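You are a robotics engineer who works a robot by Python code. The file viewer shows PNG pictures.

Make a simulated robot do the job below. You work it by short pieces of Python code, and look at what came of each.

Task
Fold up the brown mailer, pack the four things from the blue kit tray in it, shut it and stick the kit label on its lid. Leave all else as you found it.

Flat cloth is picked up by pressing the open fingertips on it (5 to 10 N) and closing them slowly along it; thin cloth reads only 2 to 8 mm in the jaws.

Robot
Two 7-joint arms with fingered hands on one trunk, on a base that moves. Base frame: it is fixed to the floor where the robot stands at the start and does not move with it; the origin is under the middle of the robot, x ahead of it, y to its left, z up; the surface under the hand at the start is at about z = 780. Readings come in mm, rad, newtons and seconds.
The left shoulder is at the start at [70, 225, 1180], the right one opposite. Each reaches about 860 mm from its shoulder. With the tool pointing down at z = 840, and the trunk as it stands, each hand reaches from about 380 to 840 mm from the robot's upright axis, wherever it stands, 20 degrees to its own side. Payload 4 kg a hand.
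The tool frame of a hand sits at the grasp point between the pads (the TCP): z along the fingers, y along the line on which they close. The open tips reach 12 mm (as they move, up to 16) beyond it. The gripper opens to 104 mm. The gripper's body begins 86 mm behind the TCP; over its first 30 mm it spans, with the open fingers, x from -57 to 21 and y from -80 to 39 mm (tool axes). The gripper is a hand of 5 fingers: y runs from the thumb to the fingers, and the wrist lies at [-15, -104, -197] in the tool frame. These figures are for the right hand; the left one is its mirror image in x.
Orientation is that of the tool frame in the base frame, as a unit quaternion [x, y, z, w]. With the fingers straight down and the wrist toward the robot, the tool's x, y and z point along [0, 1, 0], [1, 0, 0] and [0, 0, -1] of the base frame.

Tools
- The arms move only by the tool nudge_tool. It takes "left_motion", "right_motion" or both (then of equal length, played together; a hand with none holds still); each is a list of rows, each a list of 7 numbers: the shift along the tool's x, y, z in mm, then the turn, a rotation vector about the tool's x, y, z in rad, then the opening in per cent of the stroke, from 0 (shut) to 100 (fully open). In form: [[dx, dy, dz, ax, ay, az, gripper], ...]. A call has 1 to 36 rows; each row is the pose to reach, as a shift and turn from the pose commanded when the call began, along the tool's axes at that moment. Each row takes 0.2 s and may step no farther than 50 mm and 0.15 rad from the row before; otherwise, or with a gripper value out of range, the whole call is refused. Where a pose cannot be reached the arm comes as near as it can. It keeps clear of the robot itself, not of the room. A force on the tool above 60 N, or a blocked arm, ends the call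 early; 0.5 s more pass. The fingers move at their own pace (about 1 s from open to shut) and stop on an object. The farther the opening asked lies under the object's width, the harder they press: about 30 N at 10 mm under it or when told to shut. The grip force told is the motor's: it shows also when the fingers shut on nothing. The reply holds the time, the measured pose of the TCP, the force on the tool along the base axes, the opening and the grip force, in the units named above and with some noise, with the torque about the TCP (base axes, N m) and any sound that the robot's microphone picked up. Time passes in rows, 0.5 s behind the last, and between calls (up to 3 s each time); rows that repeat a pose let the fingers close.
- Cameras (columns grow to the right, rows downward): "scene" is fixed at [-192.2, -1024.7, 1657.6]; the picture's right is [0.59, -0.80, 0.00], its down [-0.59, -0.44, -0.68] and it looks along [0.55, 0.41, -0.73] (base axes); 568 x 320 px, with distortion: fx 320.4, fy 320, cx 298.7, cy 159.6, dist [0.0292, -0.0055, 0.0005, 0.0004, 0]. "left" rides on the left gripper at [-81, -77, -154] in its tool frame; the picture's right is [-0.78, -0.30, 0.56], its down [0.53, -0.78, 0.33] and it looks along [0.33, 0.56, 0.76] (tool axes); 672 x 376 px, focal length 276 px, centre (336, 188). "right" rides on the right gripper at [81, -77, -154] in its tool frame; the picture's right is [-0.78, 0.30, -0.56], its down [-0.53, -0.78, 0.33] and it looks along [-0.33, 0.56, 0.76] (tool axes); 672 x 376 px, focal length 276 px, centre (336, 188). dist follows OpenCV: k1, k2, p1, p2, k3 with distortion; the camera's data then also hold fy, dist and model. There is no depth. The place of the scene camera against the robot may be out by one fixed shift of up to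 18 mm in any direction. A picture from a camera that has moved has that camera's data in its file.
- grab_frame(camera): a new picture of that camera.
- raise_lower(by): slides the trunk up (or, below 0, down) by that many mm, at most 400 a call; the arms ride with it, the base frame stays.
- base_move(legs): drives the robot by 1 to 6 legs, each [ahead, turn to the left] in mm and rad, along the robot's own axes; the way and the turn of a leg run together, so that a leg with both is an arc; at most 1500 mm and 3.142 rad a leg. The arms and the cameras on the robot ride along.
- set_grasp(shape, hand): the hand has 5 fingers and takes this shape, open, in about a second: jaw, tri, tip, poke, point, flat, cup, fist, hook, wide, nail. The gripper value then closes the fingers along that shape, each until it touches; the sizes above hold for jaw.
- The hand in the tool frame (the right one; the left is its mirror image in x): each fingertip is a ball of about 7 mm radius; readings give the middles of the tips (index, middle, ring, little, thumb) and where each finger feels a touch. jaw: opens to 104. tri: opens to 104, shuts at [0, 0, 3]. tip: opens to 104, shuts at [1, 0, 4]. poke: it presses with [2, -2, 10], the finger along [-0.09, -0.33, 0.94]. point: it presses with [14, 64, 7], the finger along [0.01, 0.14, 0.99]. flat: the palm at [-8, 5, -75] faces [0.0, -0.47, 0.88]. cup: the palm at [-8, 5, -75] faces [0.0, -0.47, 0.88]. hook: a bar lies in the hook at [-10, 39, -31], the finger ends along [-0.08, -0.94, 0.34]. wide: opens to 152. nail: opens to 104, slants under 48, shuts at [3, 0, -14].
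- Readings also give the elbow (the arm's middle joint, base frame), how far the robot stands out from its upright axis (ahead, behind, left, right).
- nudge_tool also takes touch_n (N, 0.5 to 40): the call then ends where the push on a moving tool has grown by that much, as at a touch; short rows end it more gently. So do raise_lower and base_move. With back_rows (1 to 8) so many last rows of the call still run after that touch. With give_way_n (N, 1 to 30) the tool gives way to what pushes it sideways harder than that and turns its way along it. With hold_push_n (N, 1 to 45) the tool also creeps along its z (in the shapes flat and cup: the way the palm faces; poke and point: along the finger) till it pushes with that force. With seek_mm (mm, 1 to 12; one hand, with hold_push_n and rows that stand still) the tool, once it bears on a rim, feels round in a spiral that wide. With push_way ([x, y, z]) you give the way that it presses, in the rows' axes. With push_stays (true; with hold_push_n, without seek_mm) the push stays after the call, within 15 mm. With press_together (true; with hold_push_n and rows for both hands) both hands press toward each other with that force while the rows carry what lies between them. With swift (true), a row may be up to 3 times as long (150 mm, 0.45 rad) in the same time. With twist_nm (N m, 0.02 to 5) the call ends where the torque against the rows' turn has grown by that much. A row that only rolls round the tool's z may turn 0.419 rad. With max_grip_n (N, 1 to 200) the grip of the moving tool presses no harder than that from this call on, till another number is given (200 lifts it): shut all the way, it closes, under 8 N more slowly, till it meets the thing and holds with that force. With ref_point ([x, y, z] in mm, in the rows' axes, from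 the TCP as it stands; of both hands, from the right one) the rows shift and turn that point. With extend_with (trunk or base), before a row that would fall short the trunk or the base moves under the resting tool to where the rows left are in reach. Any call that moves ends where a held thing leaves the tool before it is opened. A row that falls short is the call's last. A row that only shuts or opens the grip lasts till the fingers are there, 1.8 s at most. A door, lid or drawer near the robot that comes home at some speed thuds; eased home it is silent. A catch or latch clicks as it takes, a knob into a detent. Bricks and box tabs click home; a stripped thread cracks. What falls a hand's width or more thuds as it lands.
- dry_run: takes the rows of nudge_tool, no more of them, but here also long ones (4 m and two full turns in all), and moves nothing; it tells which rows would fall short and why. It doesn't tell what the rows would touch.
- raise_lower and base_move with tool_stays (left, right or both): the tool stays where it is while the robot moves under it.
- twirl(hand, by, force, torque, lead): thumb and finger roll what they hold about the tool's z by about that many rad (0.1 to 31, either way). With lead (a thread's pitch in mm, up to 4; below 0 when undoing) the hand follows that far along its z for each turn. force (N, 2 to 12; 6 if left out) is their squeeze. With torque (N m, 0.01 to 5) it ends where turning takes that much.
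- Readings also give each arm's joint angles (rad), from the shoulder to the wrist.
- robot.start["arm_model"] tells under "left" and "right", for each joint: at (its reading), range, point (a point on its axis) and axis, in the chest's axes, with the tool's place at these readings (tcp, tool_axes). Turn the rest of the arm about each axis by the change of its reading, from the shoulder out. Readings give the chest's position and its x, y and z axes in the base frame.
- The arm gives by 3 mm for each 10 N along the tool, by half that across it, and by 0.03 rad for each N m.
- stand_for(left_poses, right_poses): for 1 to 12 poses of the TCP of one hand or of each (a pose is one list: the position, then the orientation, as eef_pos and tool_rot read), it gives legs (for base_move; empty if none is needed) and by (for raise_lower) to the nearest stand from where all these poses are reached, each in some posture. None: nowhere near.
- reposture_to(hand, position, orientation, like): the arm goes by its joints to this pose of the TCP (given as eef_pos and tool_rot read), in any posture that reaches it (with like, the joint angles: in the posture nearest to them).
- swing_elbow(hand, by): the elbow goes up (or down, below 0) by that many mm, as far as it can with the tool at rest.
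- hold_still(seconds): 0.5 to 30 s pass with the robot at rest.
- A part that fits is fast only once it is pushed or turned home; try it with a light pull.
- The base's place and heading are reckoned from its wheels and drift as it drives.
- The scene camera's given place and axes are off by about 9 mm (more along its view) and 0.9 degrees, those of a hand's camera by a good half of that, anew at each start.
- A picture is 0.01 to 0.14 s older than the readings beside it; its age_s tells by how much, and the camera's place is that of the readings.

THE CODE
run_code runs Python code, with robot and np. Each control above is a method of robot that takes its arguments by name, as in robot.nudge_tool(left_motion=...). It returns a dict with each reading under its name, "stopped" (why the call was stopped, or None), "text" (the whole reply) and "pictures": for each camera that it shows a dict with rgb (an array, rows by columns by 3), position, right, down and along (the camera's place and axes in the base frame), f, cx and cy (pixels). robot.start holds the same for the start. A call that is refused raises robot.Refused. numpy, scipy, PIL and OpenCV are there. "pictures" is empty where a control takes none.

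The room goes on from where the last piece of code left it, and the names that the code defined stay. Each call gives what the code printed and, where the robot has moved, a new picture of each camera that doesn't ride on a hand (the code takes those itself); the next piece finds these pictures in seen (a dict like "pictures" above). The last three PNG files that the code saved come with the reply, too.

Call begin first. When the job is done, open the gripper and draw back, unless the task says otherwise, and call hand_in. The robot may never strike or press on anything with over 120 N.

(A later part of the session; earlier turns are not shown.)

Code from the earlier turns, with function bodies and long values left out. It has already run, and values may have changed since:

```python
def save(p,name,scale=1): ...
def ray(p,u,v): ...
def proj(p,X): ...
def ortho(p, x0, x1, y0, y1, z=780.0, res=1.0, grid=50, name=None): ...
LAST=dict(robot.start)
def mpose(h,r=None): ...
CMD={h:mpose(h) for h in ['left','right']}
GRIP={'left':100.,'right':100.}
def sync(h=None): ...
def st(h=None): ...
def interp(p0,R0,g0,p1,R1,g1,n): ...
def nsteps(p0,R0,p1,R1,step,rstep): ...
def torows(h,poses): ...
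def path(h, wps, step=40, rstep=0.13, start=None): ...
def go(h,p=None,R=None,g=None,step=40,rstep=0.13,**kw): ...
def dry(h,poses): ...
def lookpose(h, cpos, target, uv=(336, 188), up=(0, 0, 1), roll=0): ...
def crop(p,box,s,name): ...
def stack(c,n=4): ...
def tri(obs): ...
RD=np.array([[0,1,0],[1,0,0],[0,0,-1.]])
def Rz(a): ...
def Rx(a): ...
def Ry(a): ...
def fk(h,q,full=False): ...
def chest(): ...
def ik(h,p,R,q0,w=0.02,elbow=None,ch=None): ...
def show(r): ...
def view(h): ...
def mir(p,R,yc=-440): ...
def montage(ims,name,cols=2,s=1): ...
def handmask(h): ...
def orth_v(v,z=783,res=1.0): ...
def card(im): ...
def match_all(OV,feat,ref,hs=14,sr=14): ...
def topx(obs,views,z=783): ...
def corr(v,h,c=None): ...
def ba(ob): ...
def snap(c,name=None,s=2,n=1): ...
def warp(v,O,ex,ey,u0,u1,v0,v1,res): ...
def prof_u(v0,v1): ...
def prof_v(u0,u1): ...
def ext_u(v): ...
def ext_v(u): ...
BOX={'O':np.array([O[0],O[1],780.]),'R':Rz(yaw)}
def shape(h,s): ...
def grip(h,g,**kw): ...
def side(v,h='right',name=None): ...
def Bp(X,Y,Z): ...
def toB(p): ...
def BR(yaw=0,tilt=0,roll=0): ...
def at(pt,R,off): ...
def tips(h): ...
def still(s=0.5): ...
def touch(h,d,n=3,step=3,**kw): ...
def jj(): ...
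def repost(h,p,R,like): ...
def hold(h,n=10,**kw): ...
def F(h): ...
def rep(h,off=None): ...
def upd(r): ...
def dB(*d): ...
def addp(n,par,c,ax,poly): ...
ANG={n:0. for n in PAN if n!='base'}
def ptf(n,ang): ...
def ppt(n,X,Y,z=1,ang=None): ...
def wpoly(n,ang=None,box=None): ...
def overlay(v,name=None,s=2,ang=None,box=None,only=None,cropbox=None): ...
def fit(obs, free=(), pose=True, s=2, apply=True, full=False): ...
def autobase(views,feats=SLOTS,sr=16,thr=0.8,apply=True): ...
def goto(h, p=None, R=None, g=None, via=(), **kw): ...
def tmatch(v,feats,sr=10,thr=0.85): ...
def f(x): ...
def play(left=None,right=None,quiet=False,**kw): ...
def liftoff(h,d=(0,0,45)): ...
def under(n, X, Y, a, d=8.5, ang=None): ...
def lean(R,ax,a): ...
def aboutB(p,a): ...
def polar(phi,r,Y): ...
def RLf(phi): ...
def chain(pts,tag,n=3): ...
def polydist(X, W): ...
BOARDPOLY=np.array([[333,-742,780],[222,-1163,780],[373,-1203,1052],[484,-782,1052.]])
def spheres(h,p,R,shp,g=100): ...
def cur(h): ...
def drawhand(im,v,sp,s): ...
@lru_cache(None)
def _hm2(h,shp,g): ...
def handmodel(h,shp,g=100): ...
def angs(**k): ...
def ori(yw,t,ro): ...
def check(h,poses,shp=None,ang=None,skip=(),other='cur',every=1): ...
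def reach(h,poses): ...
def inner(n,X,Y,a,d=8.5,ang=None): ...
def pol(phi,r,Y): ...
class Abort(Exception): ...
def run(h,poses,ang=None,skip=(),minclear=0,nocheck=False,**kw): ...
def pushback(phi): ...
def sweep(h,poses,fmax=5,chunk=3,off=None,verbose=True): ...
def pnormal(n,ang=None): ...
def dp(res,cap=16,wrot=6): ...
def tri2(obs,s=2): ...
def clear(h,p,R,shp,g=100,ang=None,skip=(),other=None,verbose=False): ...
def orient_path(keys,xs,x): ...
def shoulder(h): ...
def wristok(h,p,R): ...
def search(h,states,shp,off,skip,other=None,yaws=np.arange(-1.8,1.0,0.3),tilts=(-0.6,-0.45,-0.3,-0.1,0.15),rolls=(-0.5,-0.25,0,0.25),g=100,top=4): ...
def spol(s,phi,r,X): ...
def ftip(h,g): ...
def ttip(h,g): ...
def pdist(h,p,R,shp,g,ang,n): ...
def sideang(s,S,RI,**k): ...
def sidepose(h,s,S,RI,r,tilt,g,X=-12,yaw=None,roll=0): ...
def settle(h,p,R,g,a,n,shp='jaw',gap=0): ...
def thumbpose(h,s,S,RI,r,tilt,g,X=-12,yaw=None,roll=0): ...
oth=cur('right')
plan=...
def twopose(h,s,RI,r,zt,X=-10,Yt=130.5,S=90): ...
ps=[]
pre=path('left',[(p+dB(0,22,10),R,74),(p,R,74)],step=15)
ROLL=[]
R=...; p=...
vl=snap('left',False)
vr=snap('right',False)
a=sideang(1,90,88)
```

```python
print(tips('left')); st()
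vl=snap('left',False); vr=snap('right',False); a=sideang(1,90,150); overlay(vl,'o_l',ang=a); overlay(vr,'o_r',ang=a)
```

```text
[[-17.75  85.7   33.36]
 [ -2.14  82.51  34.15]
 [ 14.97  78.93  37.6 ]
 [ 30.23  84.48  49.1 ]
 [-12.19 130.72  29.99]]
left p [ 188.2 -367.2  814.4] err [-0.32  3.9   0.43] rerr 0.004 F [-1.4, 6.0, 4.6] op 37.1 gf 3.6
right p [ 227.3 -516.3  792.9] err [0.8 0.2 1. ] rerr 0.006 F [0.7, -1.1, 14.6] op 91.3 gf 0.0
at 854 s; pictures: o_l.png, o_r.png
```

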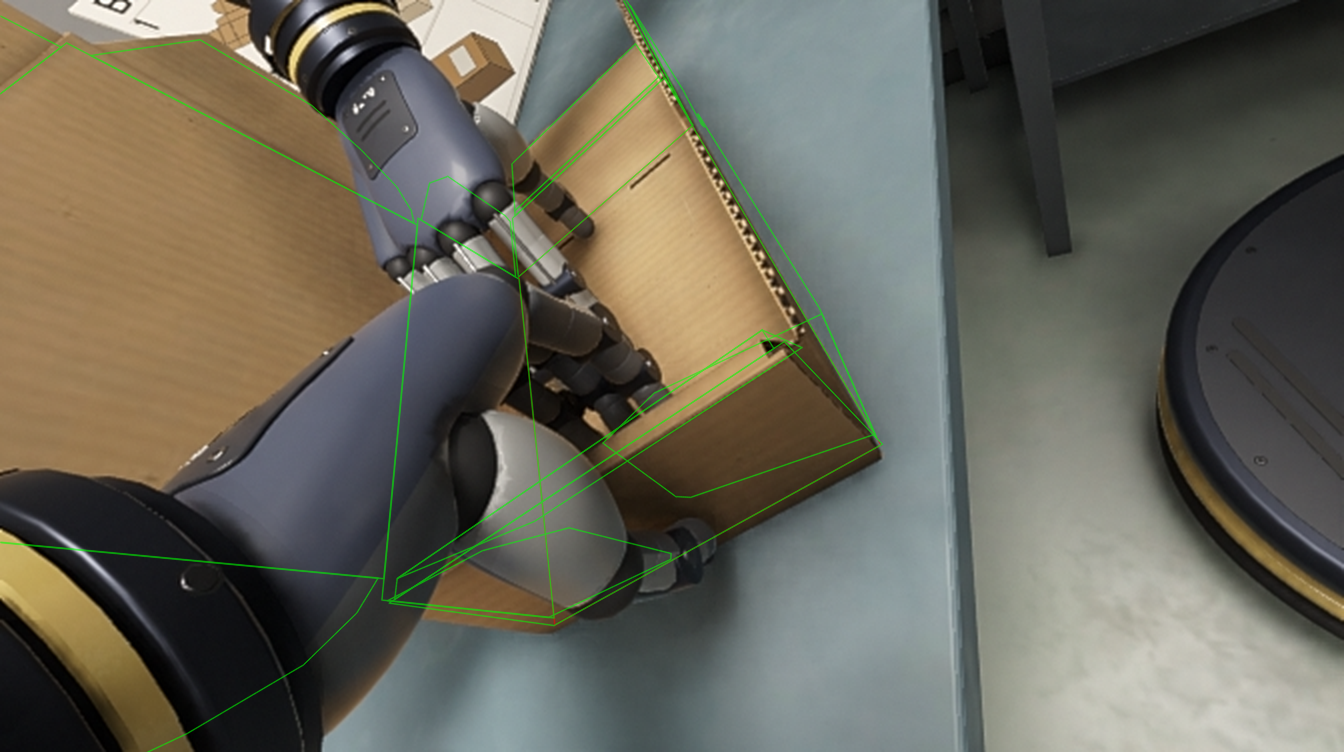

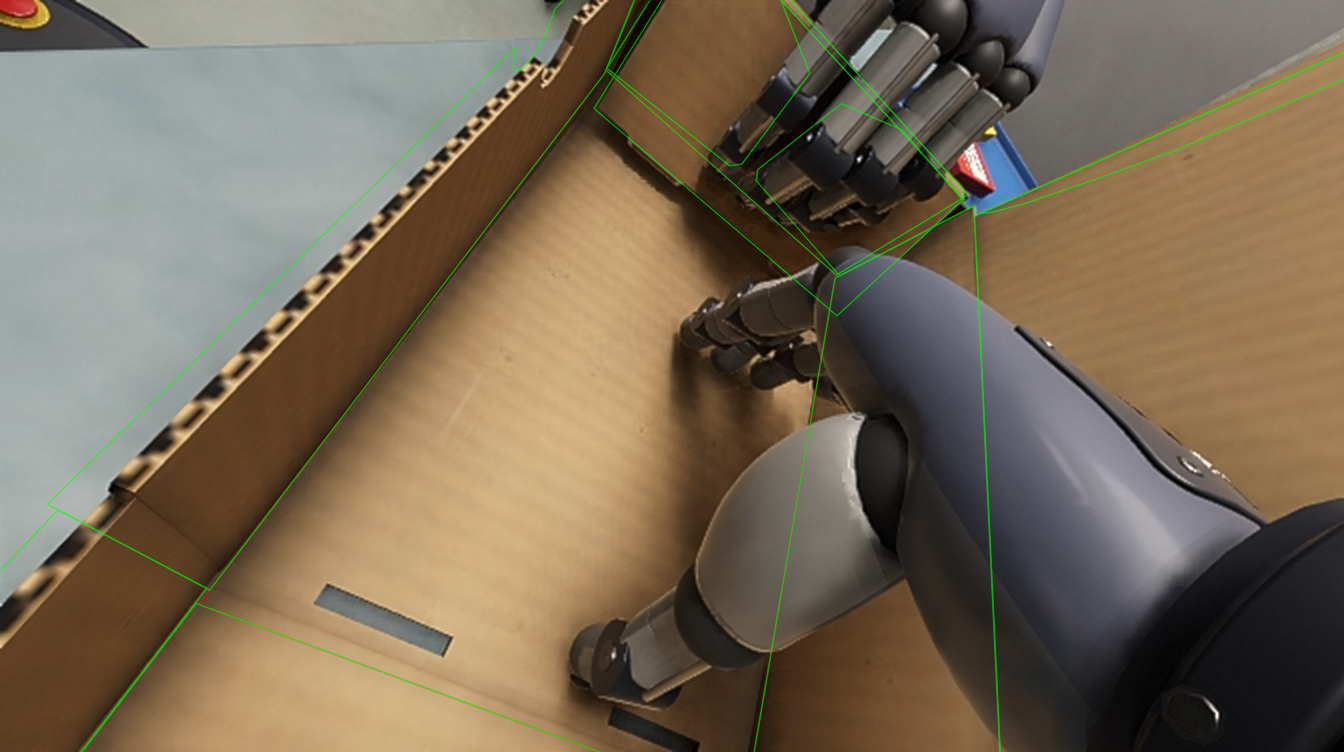

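```python
for (p,R,g) in ROLL[6:]:
    r=play(left=[(p+dB(0,3,0),R,g)]*3); print(round(g),F('left').round(1),LAST['left_opening'],LAST['left_gripper_force'],tips('left')[[0,1,2,4],1])
    if r['bad'] or np.linalg.norm(F('left'))>12: break
vl=snap('left',False); vr=snap('right',False); ANG.update(F=89,B=88,FEl=90,BEl=90); a=sideang(1,90,180); overlay(vl,'o_l',ang=a); overlay(vr,'o_r',ang=a)
```

```text
29 [0.2 5.2 0.5] 26.9 2.7 [ 93.72  89.81  91.48 131.42]
23 [0.2 1.8 1. ] 25.2 4.9 [ 95.5   92.93  93.67 130.74]
17 [-0.6 -1.8  2.4] 20.5 10.4 [ 97.38  96.    96.91 129.68]
11 [-0.3  0.4  1.4] 14.4 16.5 [108.55 107.41 106.97 127.18]
at 862 s; pictures: scene, o_l.png, o_r.png
```

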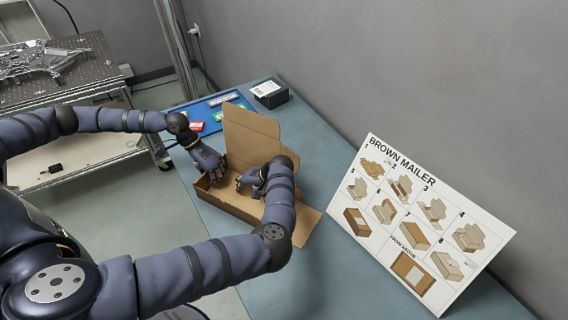

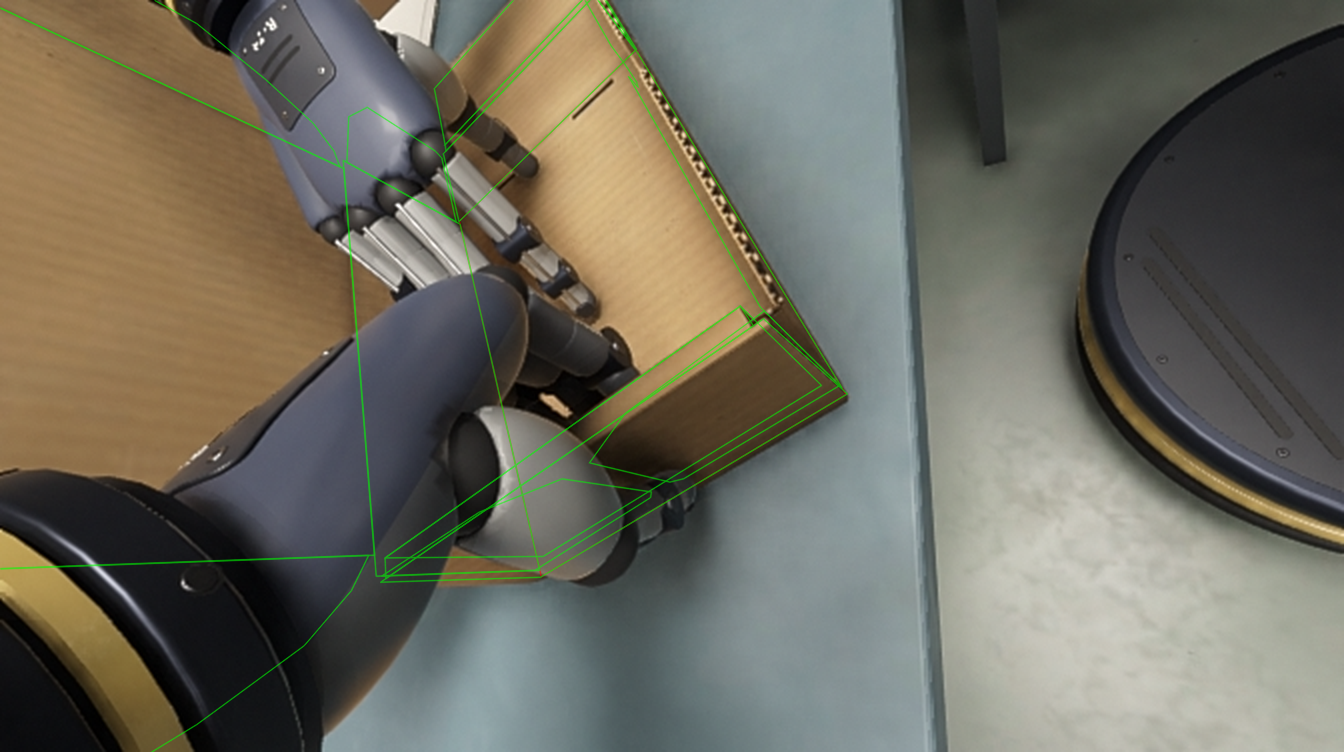

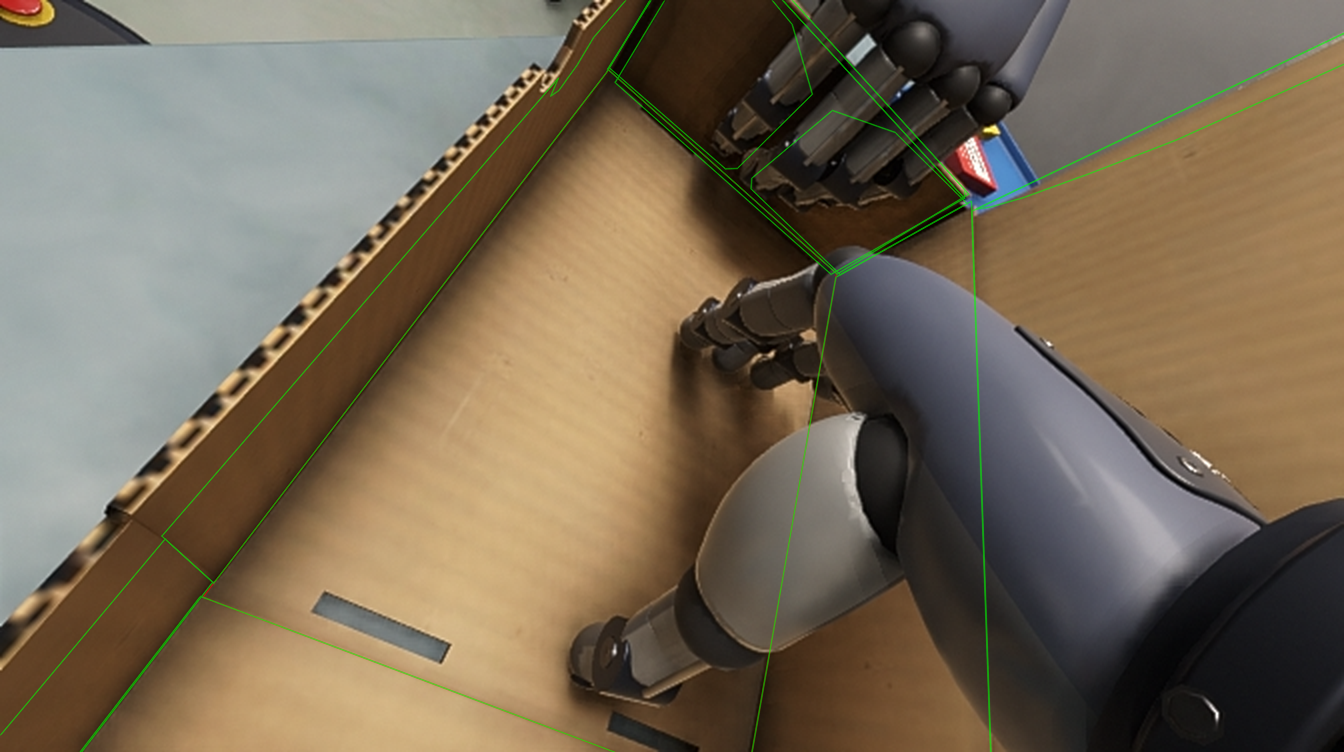

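```python
print(LAST['text'][-700:])
p,R=CMD['left']
r=play(left=[(p,R,4)]*4); print(F('left').round(1),LAST['left_opening'],LAST['left_gripper_force'],tips('left')[[0,1,2,4],1])
r=play(left=[(p,R,30)]*4); print(F('left').round(1),LAST['left_opening'],LAST['left_gripper_force'],tips('left')[[0,1,2,4],1],LAST.get('left_touch'))
vl=snap('left',False); vr=snap('right',False); save(vl,'o_l.png',2); save(vr,'o_r.png',2)
```

```text
t_torque: [0.25, -0.01, 0.04]
right_opening: 91.9
right_gripper_force: 0.1
right_shape: jaw
right_fingertips: [[6.5, 59.2, 3.7], [-11.3, 59.8, 3.7], [-27.6, 59.9, 0.2], [-43.3, 56.0, -19.3], [2.0, -57.1, 0.8]]
right_touch: [-, [-8.0, 61.3, 10.2], -, -, [4.1, -62.7, 8.4]]
right_joint angles: [1.159, 0.438, -1.522, 1.086, 1.969, -1.011, -1.316]
right_elbow: [10.5, -786.1, 1078.8]
left joints allow a turn about the tool's z of: [2.443, -2.269]
trunk travel left (down, up): [-696.0, 244.0]
robot x, y, heading: [-335.8, -431.6, -0.021]
stands out: [646.0, 270.0, 477.0, 416.0]
chest position: [-337.3, -432.2, 1199.4]
chest axes: [[0.9997, -0.025, 0.0017], [0.025, 0.9997, 0.0], [-0.0017, 0.0, 1.0]]
[ 0.  -1.2  0.1] 7.9 13.0 [108.93 108.11 108.24 129.21]
[ 0.3 -1.  -0.3] 31.3 0.1 [ 97.11  98.17  97.34 142.81] None
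at 869 s; pictures: scene, o_l.png, o_r.png
```

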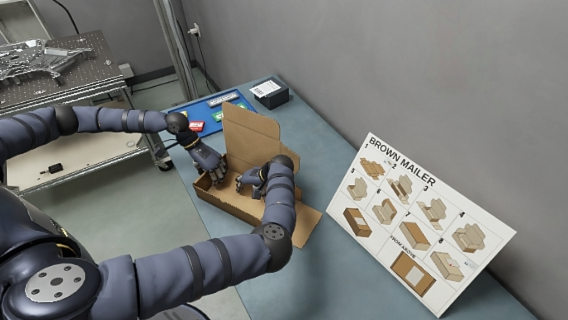

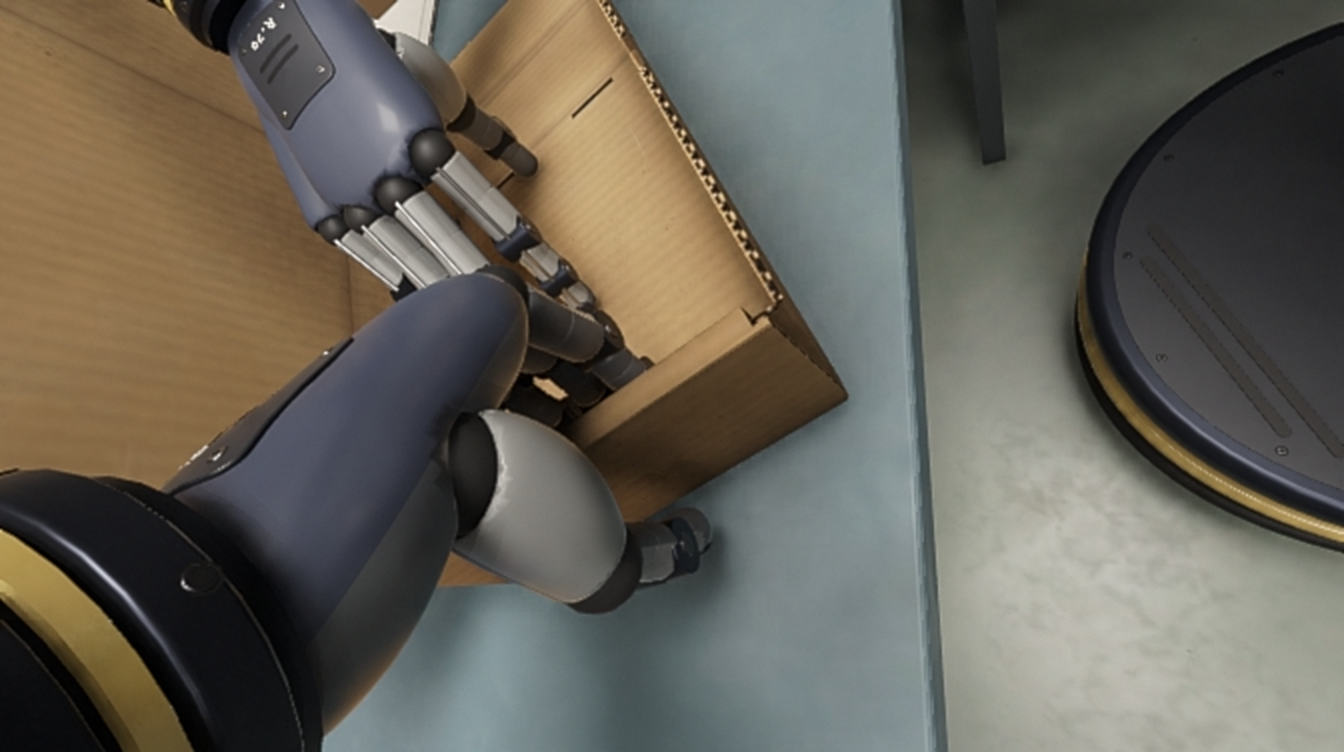

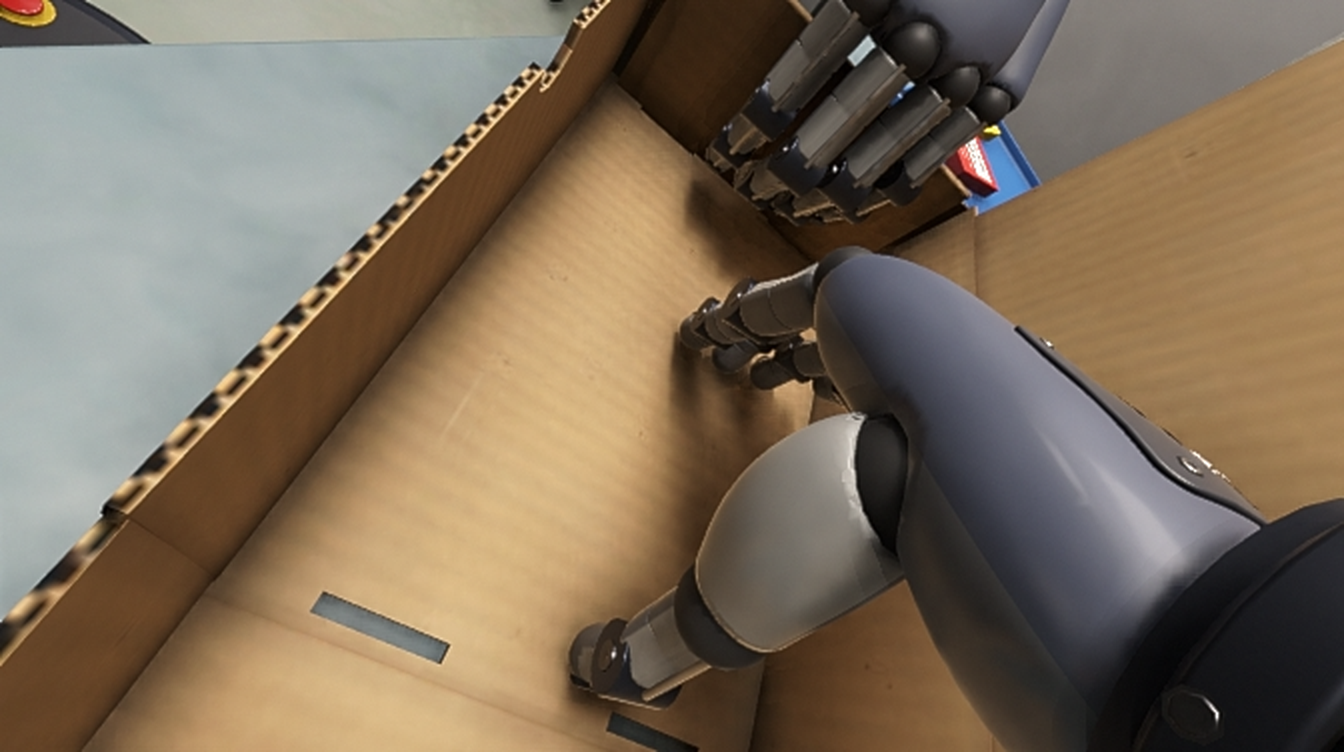

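```python
print([k for k in LAST if 'sound' in k or 'hear' in k or 'mic' in k])
TEXTS=[]
_upd0=upd
def upd(r):
    TEXTS.append(r.get('text','')); return _upd0(r)
ANG.update(Sl=90,Rl=90,Il=90,F=86,B=87,L=-4,FEl=90,BEl=90)
liftoff('right',dB(0,0,60))
ps=path('right',[(Bp(0,-70,130),BR(1.57),100),(Bp(-120,-200,230),BR(0.9,0),100)]); print(check('right',ps)); run('right',ps,minclear=5)
p,R=CMD['left']; play(left=[(p,R,0)]*5); st('left'); print(tips('left'))
vr=snap('right',False); vl=snap('left',False); overlay(vr,'o_r'); overlay(vl,'o_l')
B0={'O':BOX['O'].copy(),'R':BOX['R'].copy()}
def carry(h,O1,yaw1,n=10,dz=0):
    p,R=CMD[h]; pl=BOX['R'].T@(p-BOX['O']); Rl=BOX['R'].T@R; y0=np.arctan2(BOX['R'][1,0],BOX['R'][0,0]); out=[]
    for t in np.linspace(0,1,n+1)[1:]:
        Rb=Rz(y0+(yaw1-y0)*t); O=BOX['O']+(np.array(O1,float)-BOX['O'])*t; out.append((O+Rb@pl+[0,0,dz],Rb@Rl,GRIP[h]))
    return out
cs=carry('left',(245,-432,780),np.radians(-20),12); print(reach('left',cs),wristok('left',*cs[-1][:2]))
```

```text
[]
(30, 0, ('L', 30, 'little'))
left p [ 186.8 -356.1  809.1] err [-0.08 -0.4   0.15] rerr 0.002 F [-0.2, -0.4, -1.0] op 3.3 gf 29.4
[[-17.01 109.73  23.65]
 [ -3.02 112.34  25.18]
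 [ 14.37 112.99  28.87]
 [ 28.85 112.59  40.9 ]
 [-13.44 128.38  27.78]]
every row is in reach 17.198697750249153
at 878 s; pictures: scene, o_r.png, o_l.png
```

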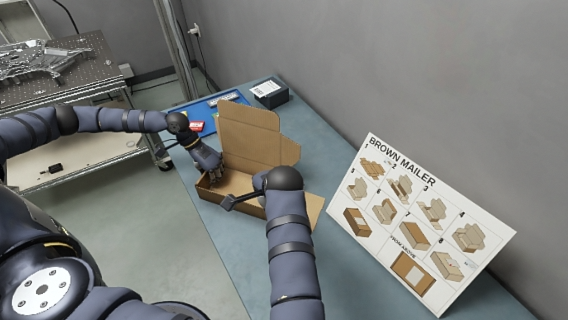

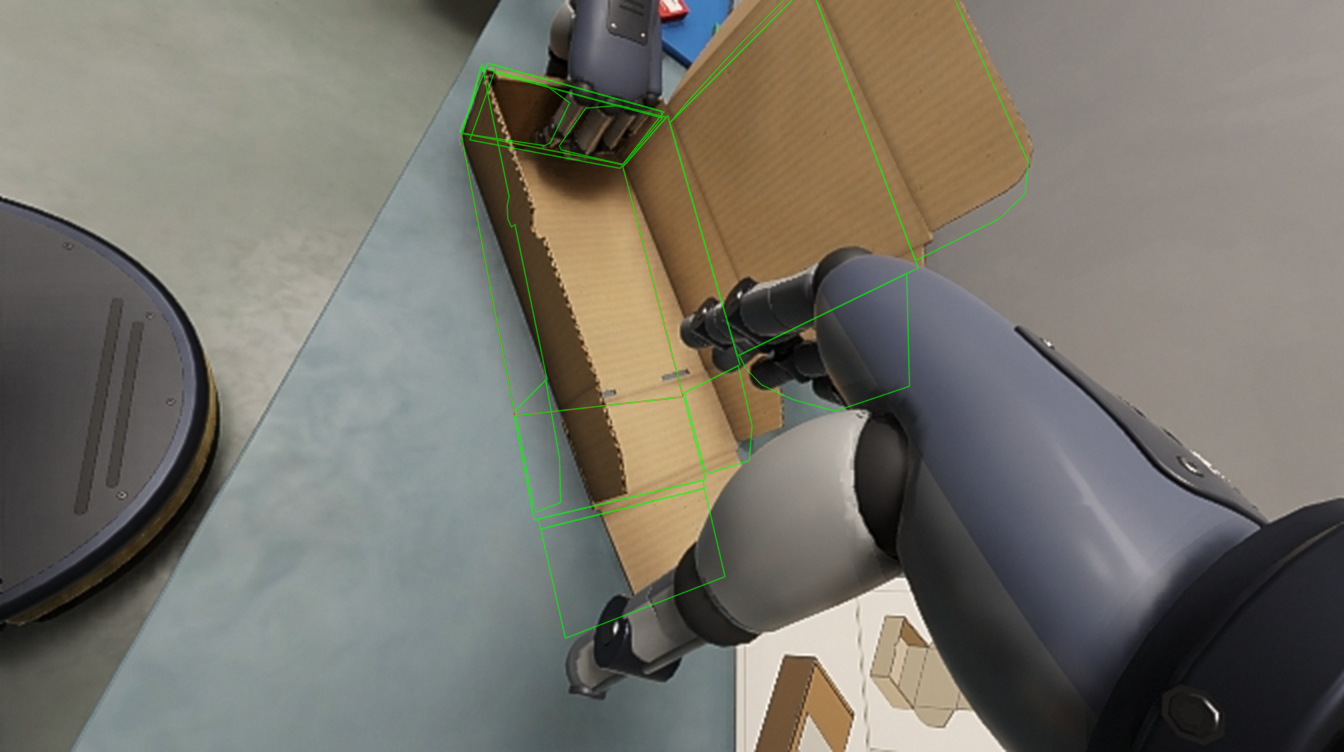

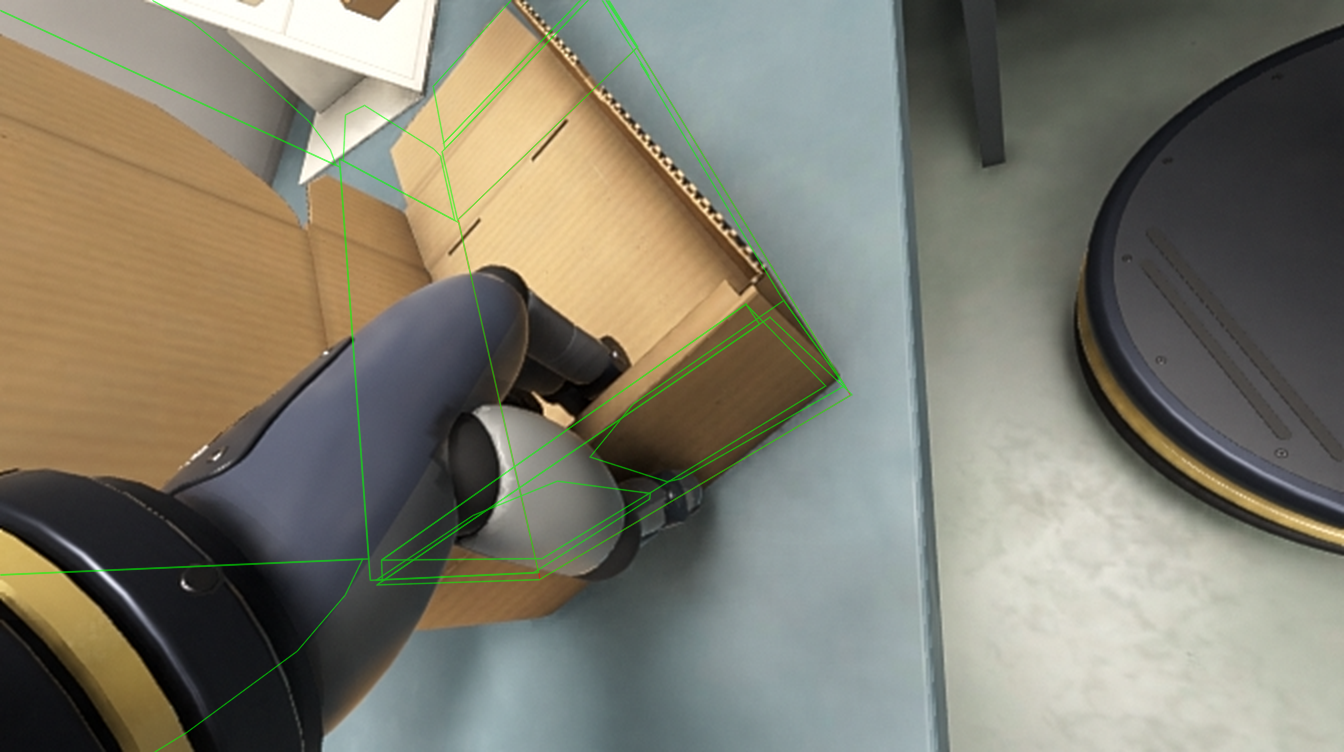

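```python
fit([(vr,'base',-77.5,120.5,463,137),(vr,'base',-41,-114.5,602,395),(vr,'base',41,-114.5,675,375),(vl,'base',-41,-114.5,549,140),(vl,'base',41,-114.5,464,237),(vl,'base',-77.5,120.5,839,381),(vl,'Ir',72,-275.5,391,150),(vl,'Ir',-72,-275.5,505,12)],full=True,apply=False)
fit([(vr,'base',-77.5,120.5,463,137),(vr,'base',41,-114.5,675,375),(vl,'base',-41,-114.5,549,140),(vl,'base',41,-114.5,464,237),(vl,'base',-77.5,120.5,839,381),(vl,'Ir',72,-275.5,391,150),(vl,'Ir',-72,-275.5,505,12)])
print(Bp(72,-275.5,0), BOARDPOLY[0], BOX['O'])
overlay(vr,'o_r'); overlay(vl,'o_l'); crop(vl,(100,0,300,130),5,'c.png')
```

```text
d [17.13  8.99 15.24  1.8   1.37 -1.1 ] yaw 14.9 {} res [ 0.05  0.08 -1.21  0.38  0.62 -0.37  0.28  0.93 -0.59  0.56 -0.26 -0.44 -0.47  0.96  0.79 -1.58]
d [17.23  8.74 15.23 -0.    0.    0.  ] yaw 14.8 {} res [-0.21  1.07  0.36 -0.05  0.16  0.81  0.02  0.84  0.3   0.19 -0.73  0.73 -0.46 -2.91]
[ 369.53 -712.53  780.  ] [ 333. -742.  780.] [ 229.33 -464.68  780.  ]
at 878 s; pictures: o_r.png, o_l.png, c.png
```

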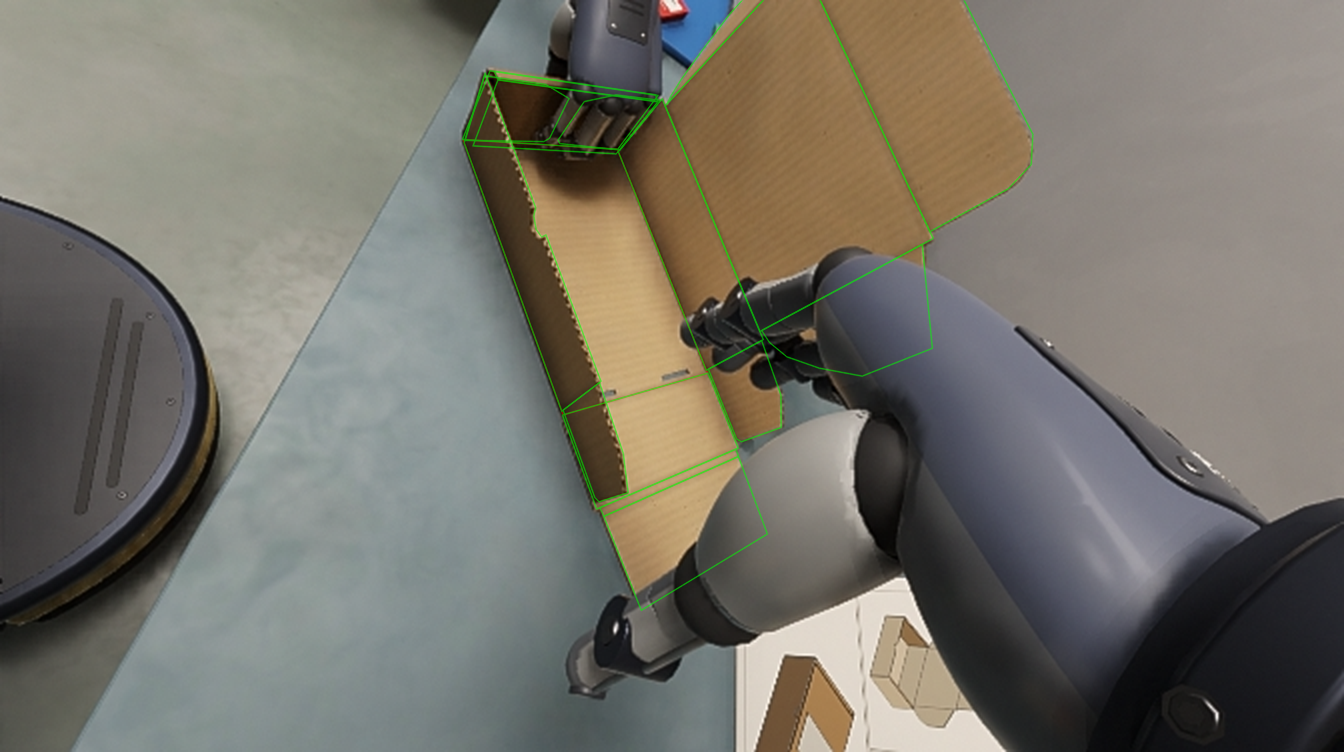

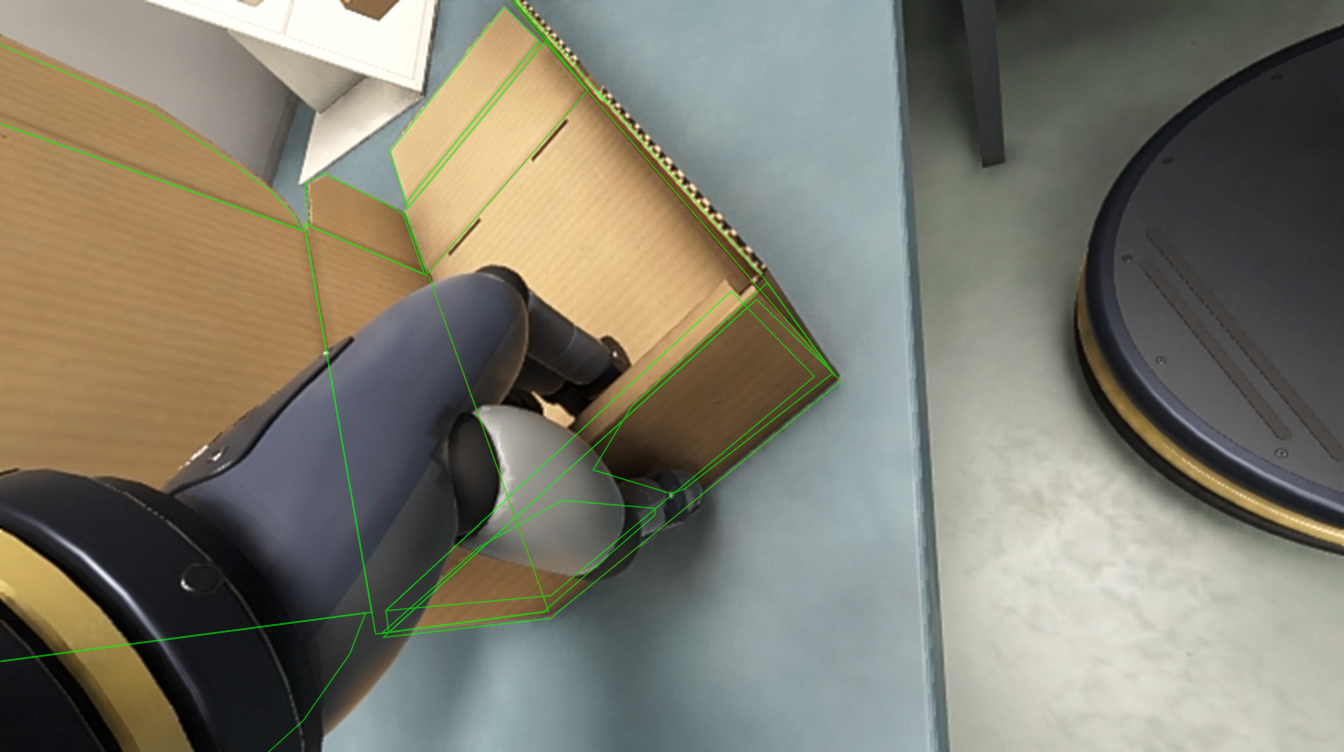

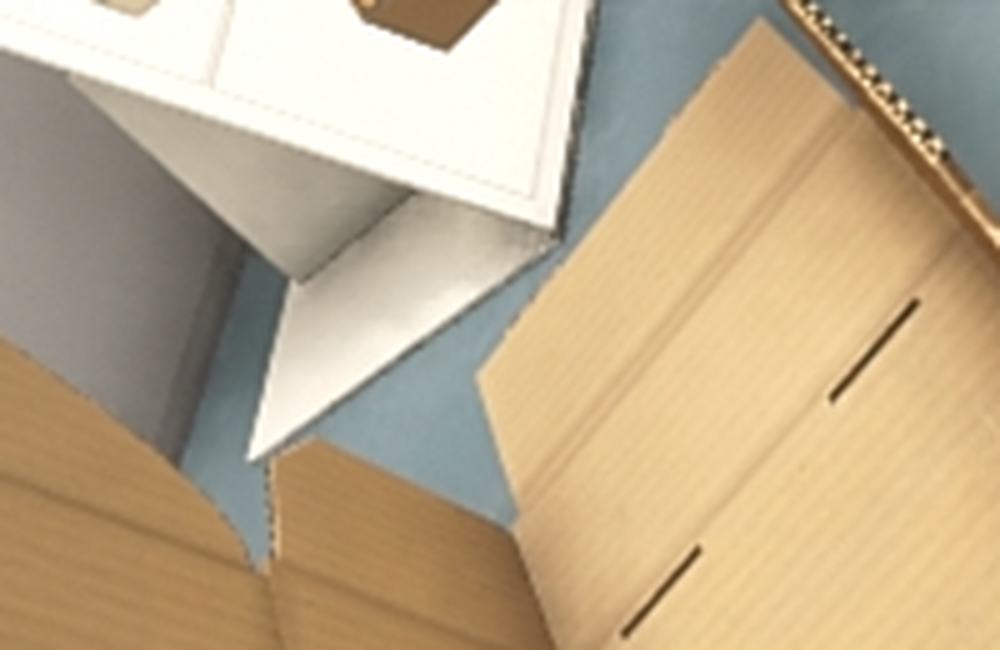

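```python
y0=np.arctan2(BOX['R'][1,0],BOX['R'][0,0])
O1=np.array([225,-430,780.]); cs=carry('left',O1,y0,4); r=play(left=cs); BOX['O']=O1; print(F('left'))
O1=np.array([240,-432,780.]); y1=np.radians(-20); cs=carry('left',O1,y1,14); print(reach('left',cs),wristok('left',*cs[-1][:2]))
r=play(left=cs); BOX['O']=O1; BOX['R']=Rz(y1); st('left'); jj()
p,R=CMD['left']; play(left=[(p,R,35)]*4)
vr=snap('right',False); vl=snap('left',False); overlay(vr,'o_r'); overlay(vl,'o_l')
```

```text
[0.51 0.38 0.6 ]
every row is in reach 12.151028409251808
left p [ 267.7 -318.8  808.7] err [ 0.26 -0.49 -0.25] rerr 0.008 F [-0.1, -0.9, -0.4] op 2.7 gf 30.2
left [1.162, 0.293, -1.279, 0.71, 1.77, -1.454, -1.742] elbow [38.6, -135.6, 1075.0]
right [1.532, 1.302, -1.51, 2.065, 1.768, -0.977, -0.328] elbow [-174.9, -974.9, 1200.1]
at 884 s; pictures: scene, o_r.png, o_l.png
```

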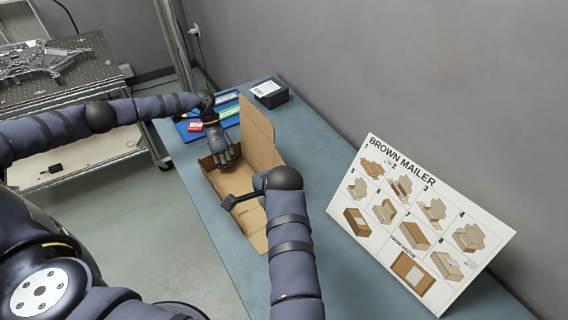

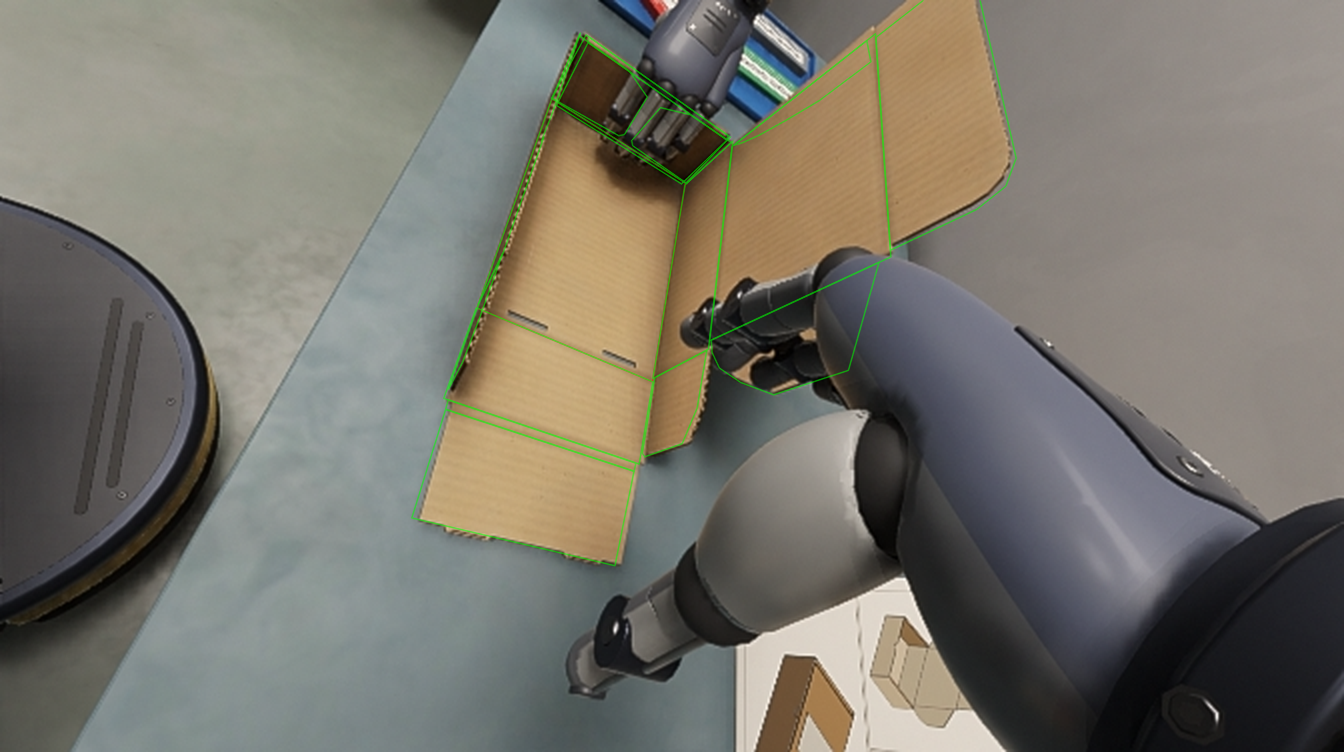

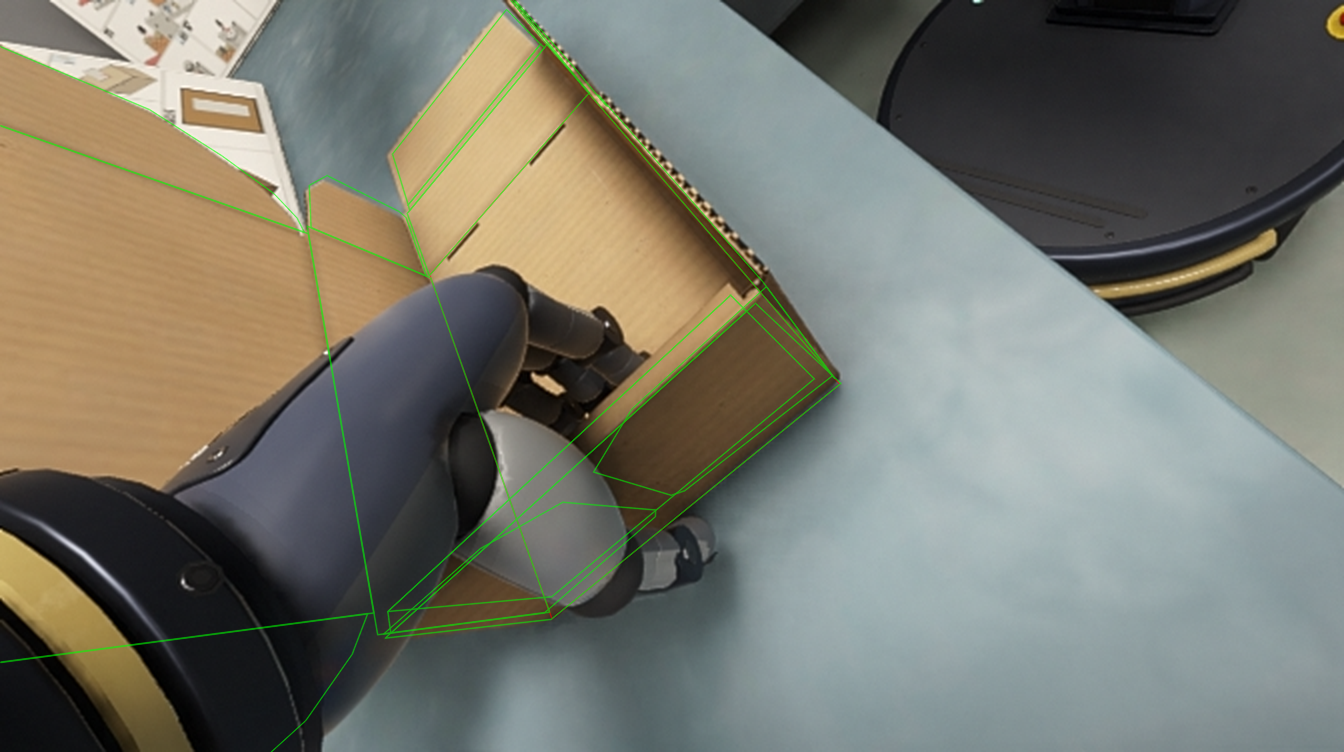

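```python
ANG.update(Sl=92,Rl=86,Il=90)
def robpose(): x,y,th=LAST['robot x, y, heading']; return np.array([x,y,0.]),th
def Rp(x,y,z): o,th=robpose(); return o+Rz(th)@np.array([x,y,z],float)
def RR_(yaw=0,tilt=0,roll=0): o,th=robpose(); return Rz(th+yaw)@RD@Rx(tilt)@Ry(roll)
p,R=CMD['left']
L=path('left',[(p+[0,0,110],R,45),(Bp(-110,170,230),BR(-1.0),60),(Rp(430,200,1040),RR_(-0.6),60)])
print(check('left',L,skip=[('ttip','Sl',5)])); run('left',L,minclear=3)
Rr=path('right',[(Rp(430,-200,1040),RR_(0.6),100)]); run('right',Rr,minclear=10)
jj(); print(LAST['stands out'])
def drive(x,y,th,**kw):
    o,t0=robpose(); d=np.array([x,y])-o[:2]; a=np.arctan2(d[1],d[0]); L=np.linalg.norm(d)
    w=lambda t:(t+np.pi)%(2*np.pi)-np.pi
    if abs(w(a-t0))>np.pi/2+0.3: a=w(a+np.pi); L=-L
    legs=[[0,float(w(a-t0))],[float(L),0],[0,float(w(th-a))]]; print(legs)
    r=upd(robot.base_move(legs=legs,**kw)); show(r); sync(); print(LAST['robot x, y, heading']); return r
```

```text
(11, 0, ('Il', 11, 'tip'))
left [1.304, 1.248, -1.145, 2.339, 1.325, -1.176, 0.511] elbow [-132.5, 94.5, 1181.5]
right [1.607, 1.269, -1.478, 2.346, 1.347, -1.084, 0.545] elbow [-161.7, -974.5, 1210.8]
[510.0, 270.0, 603.0, 600.0]
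at 890 s; pictures: scene
```

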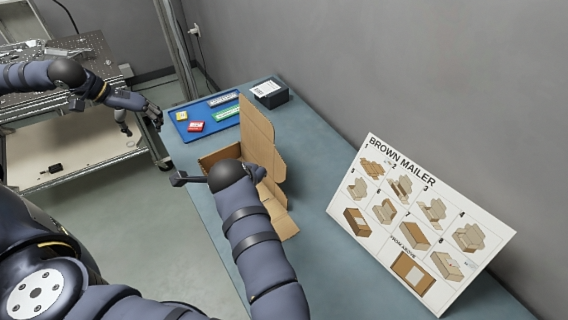

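```python
drive(-263,-249,np.radians(-20))
vr=snap('right',False); vl=snap('left',False); overlay(vr,'o_r'); overlay(vl,'o_l'); vs=snap('scene',False); overlay(vs,'o_s')
```

```text
[[0, 1.2144235218401036], [196.57721129367974, 0], [0, -1.5404893722389696]]
[-262.1, -249.3, -0.351]
at 898 s; pictures: scene, o_r.png, o_l.png, o_s.png
```

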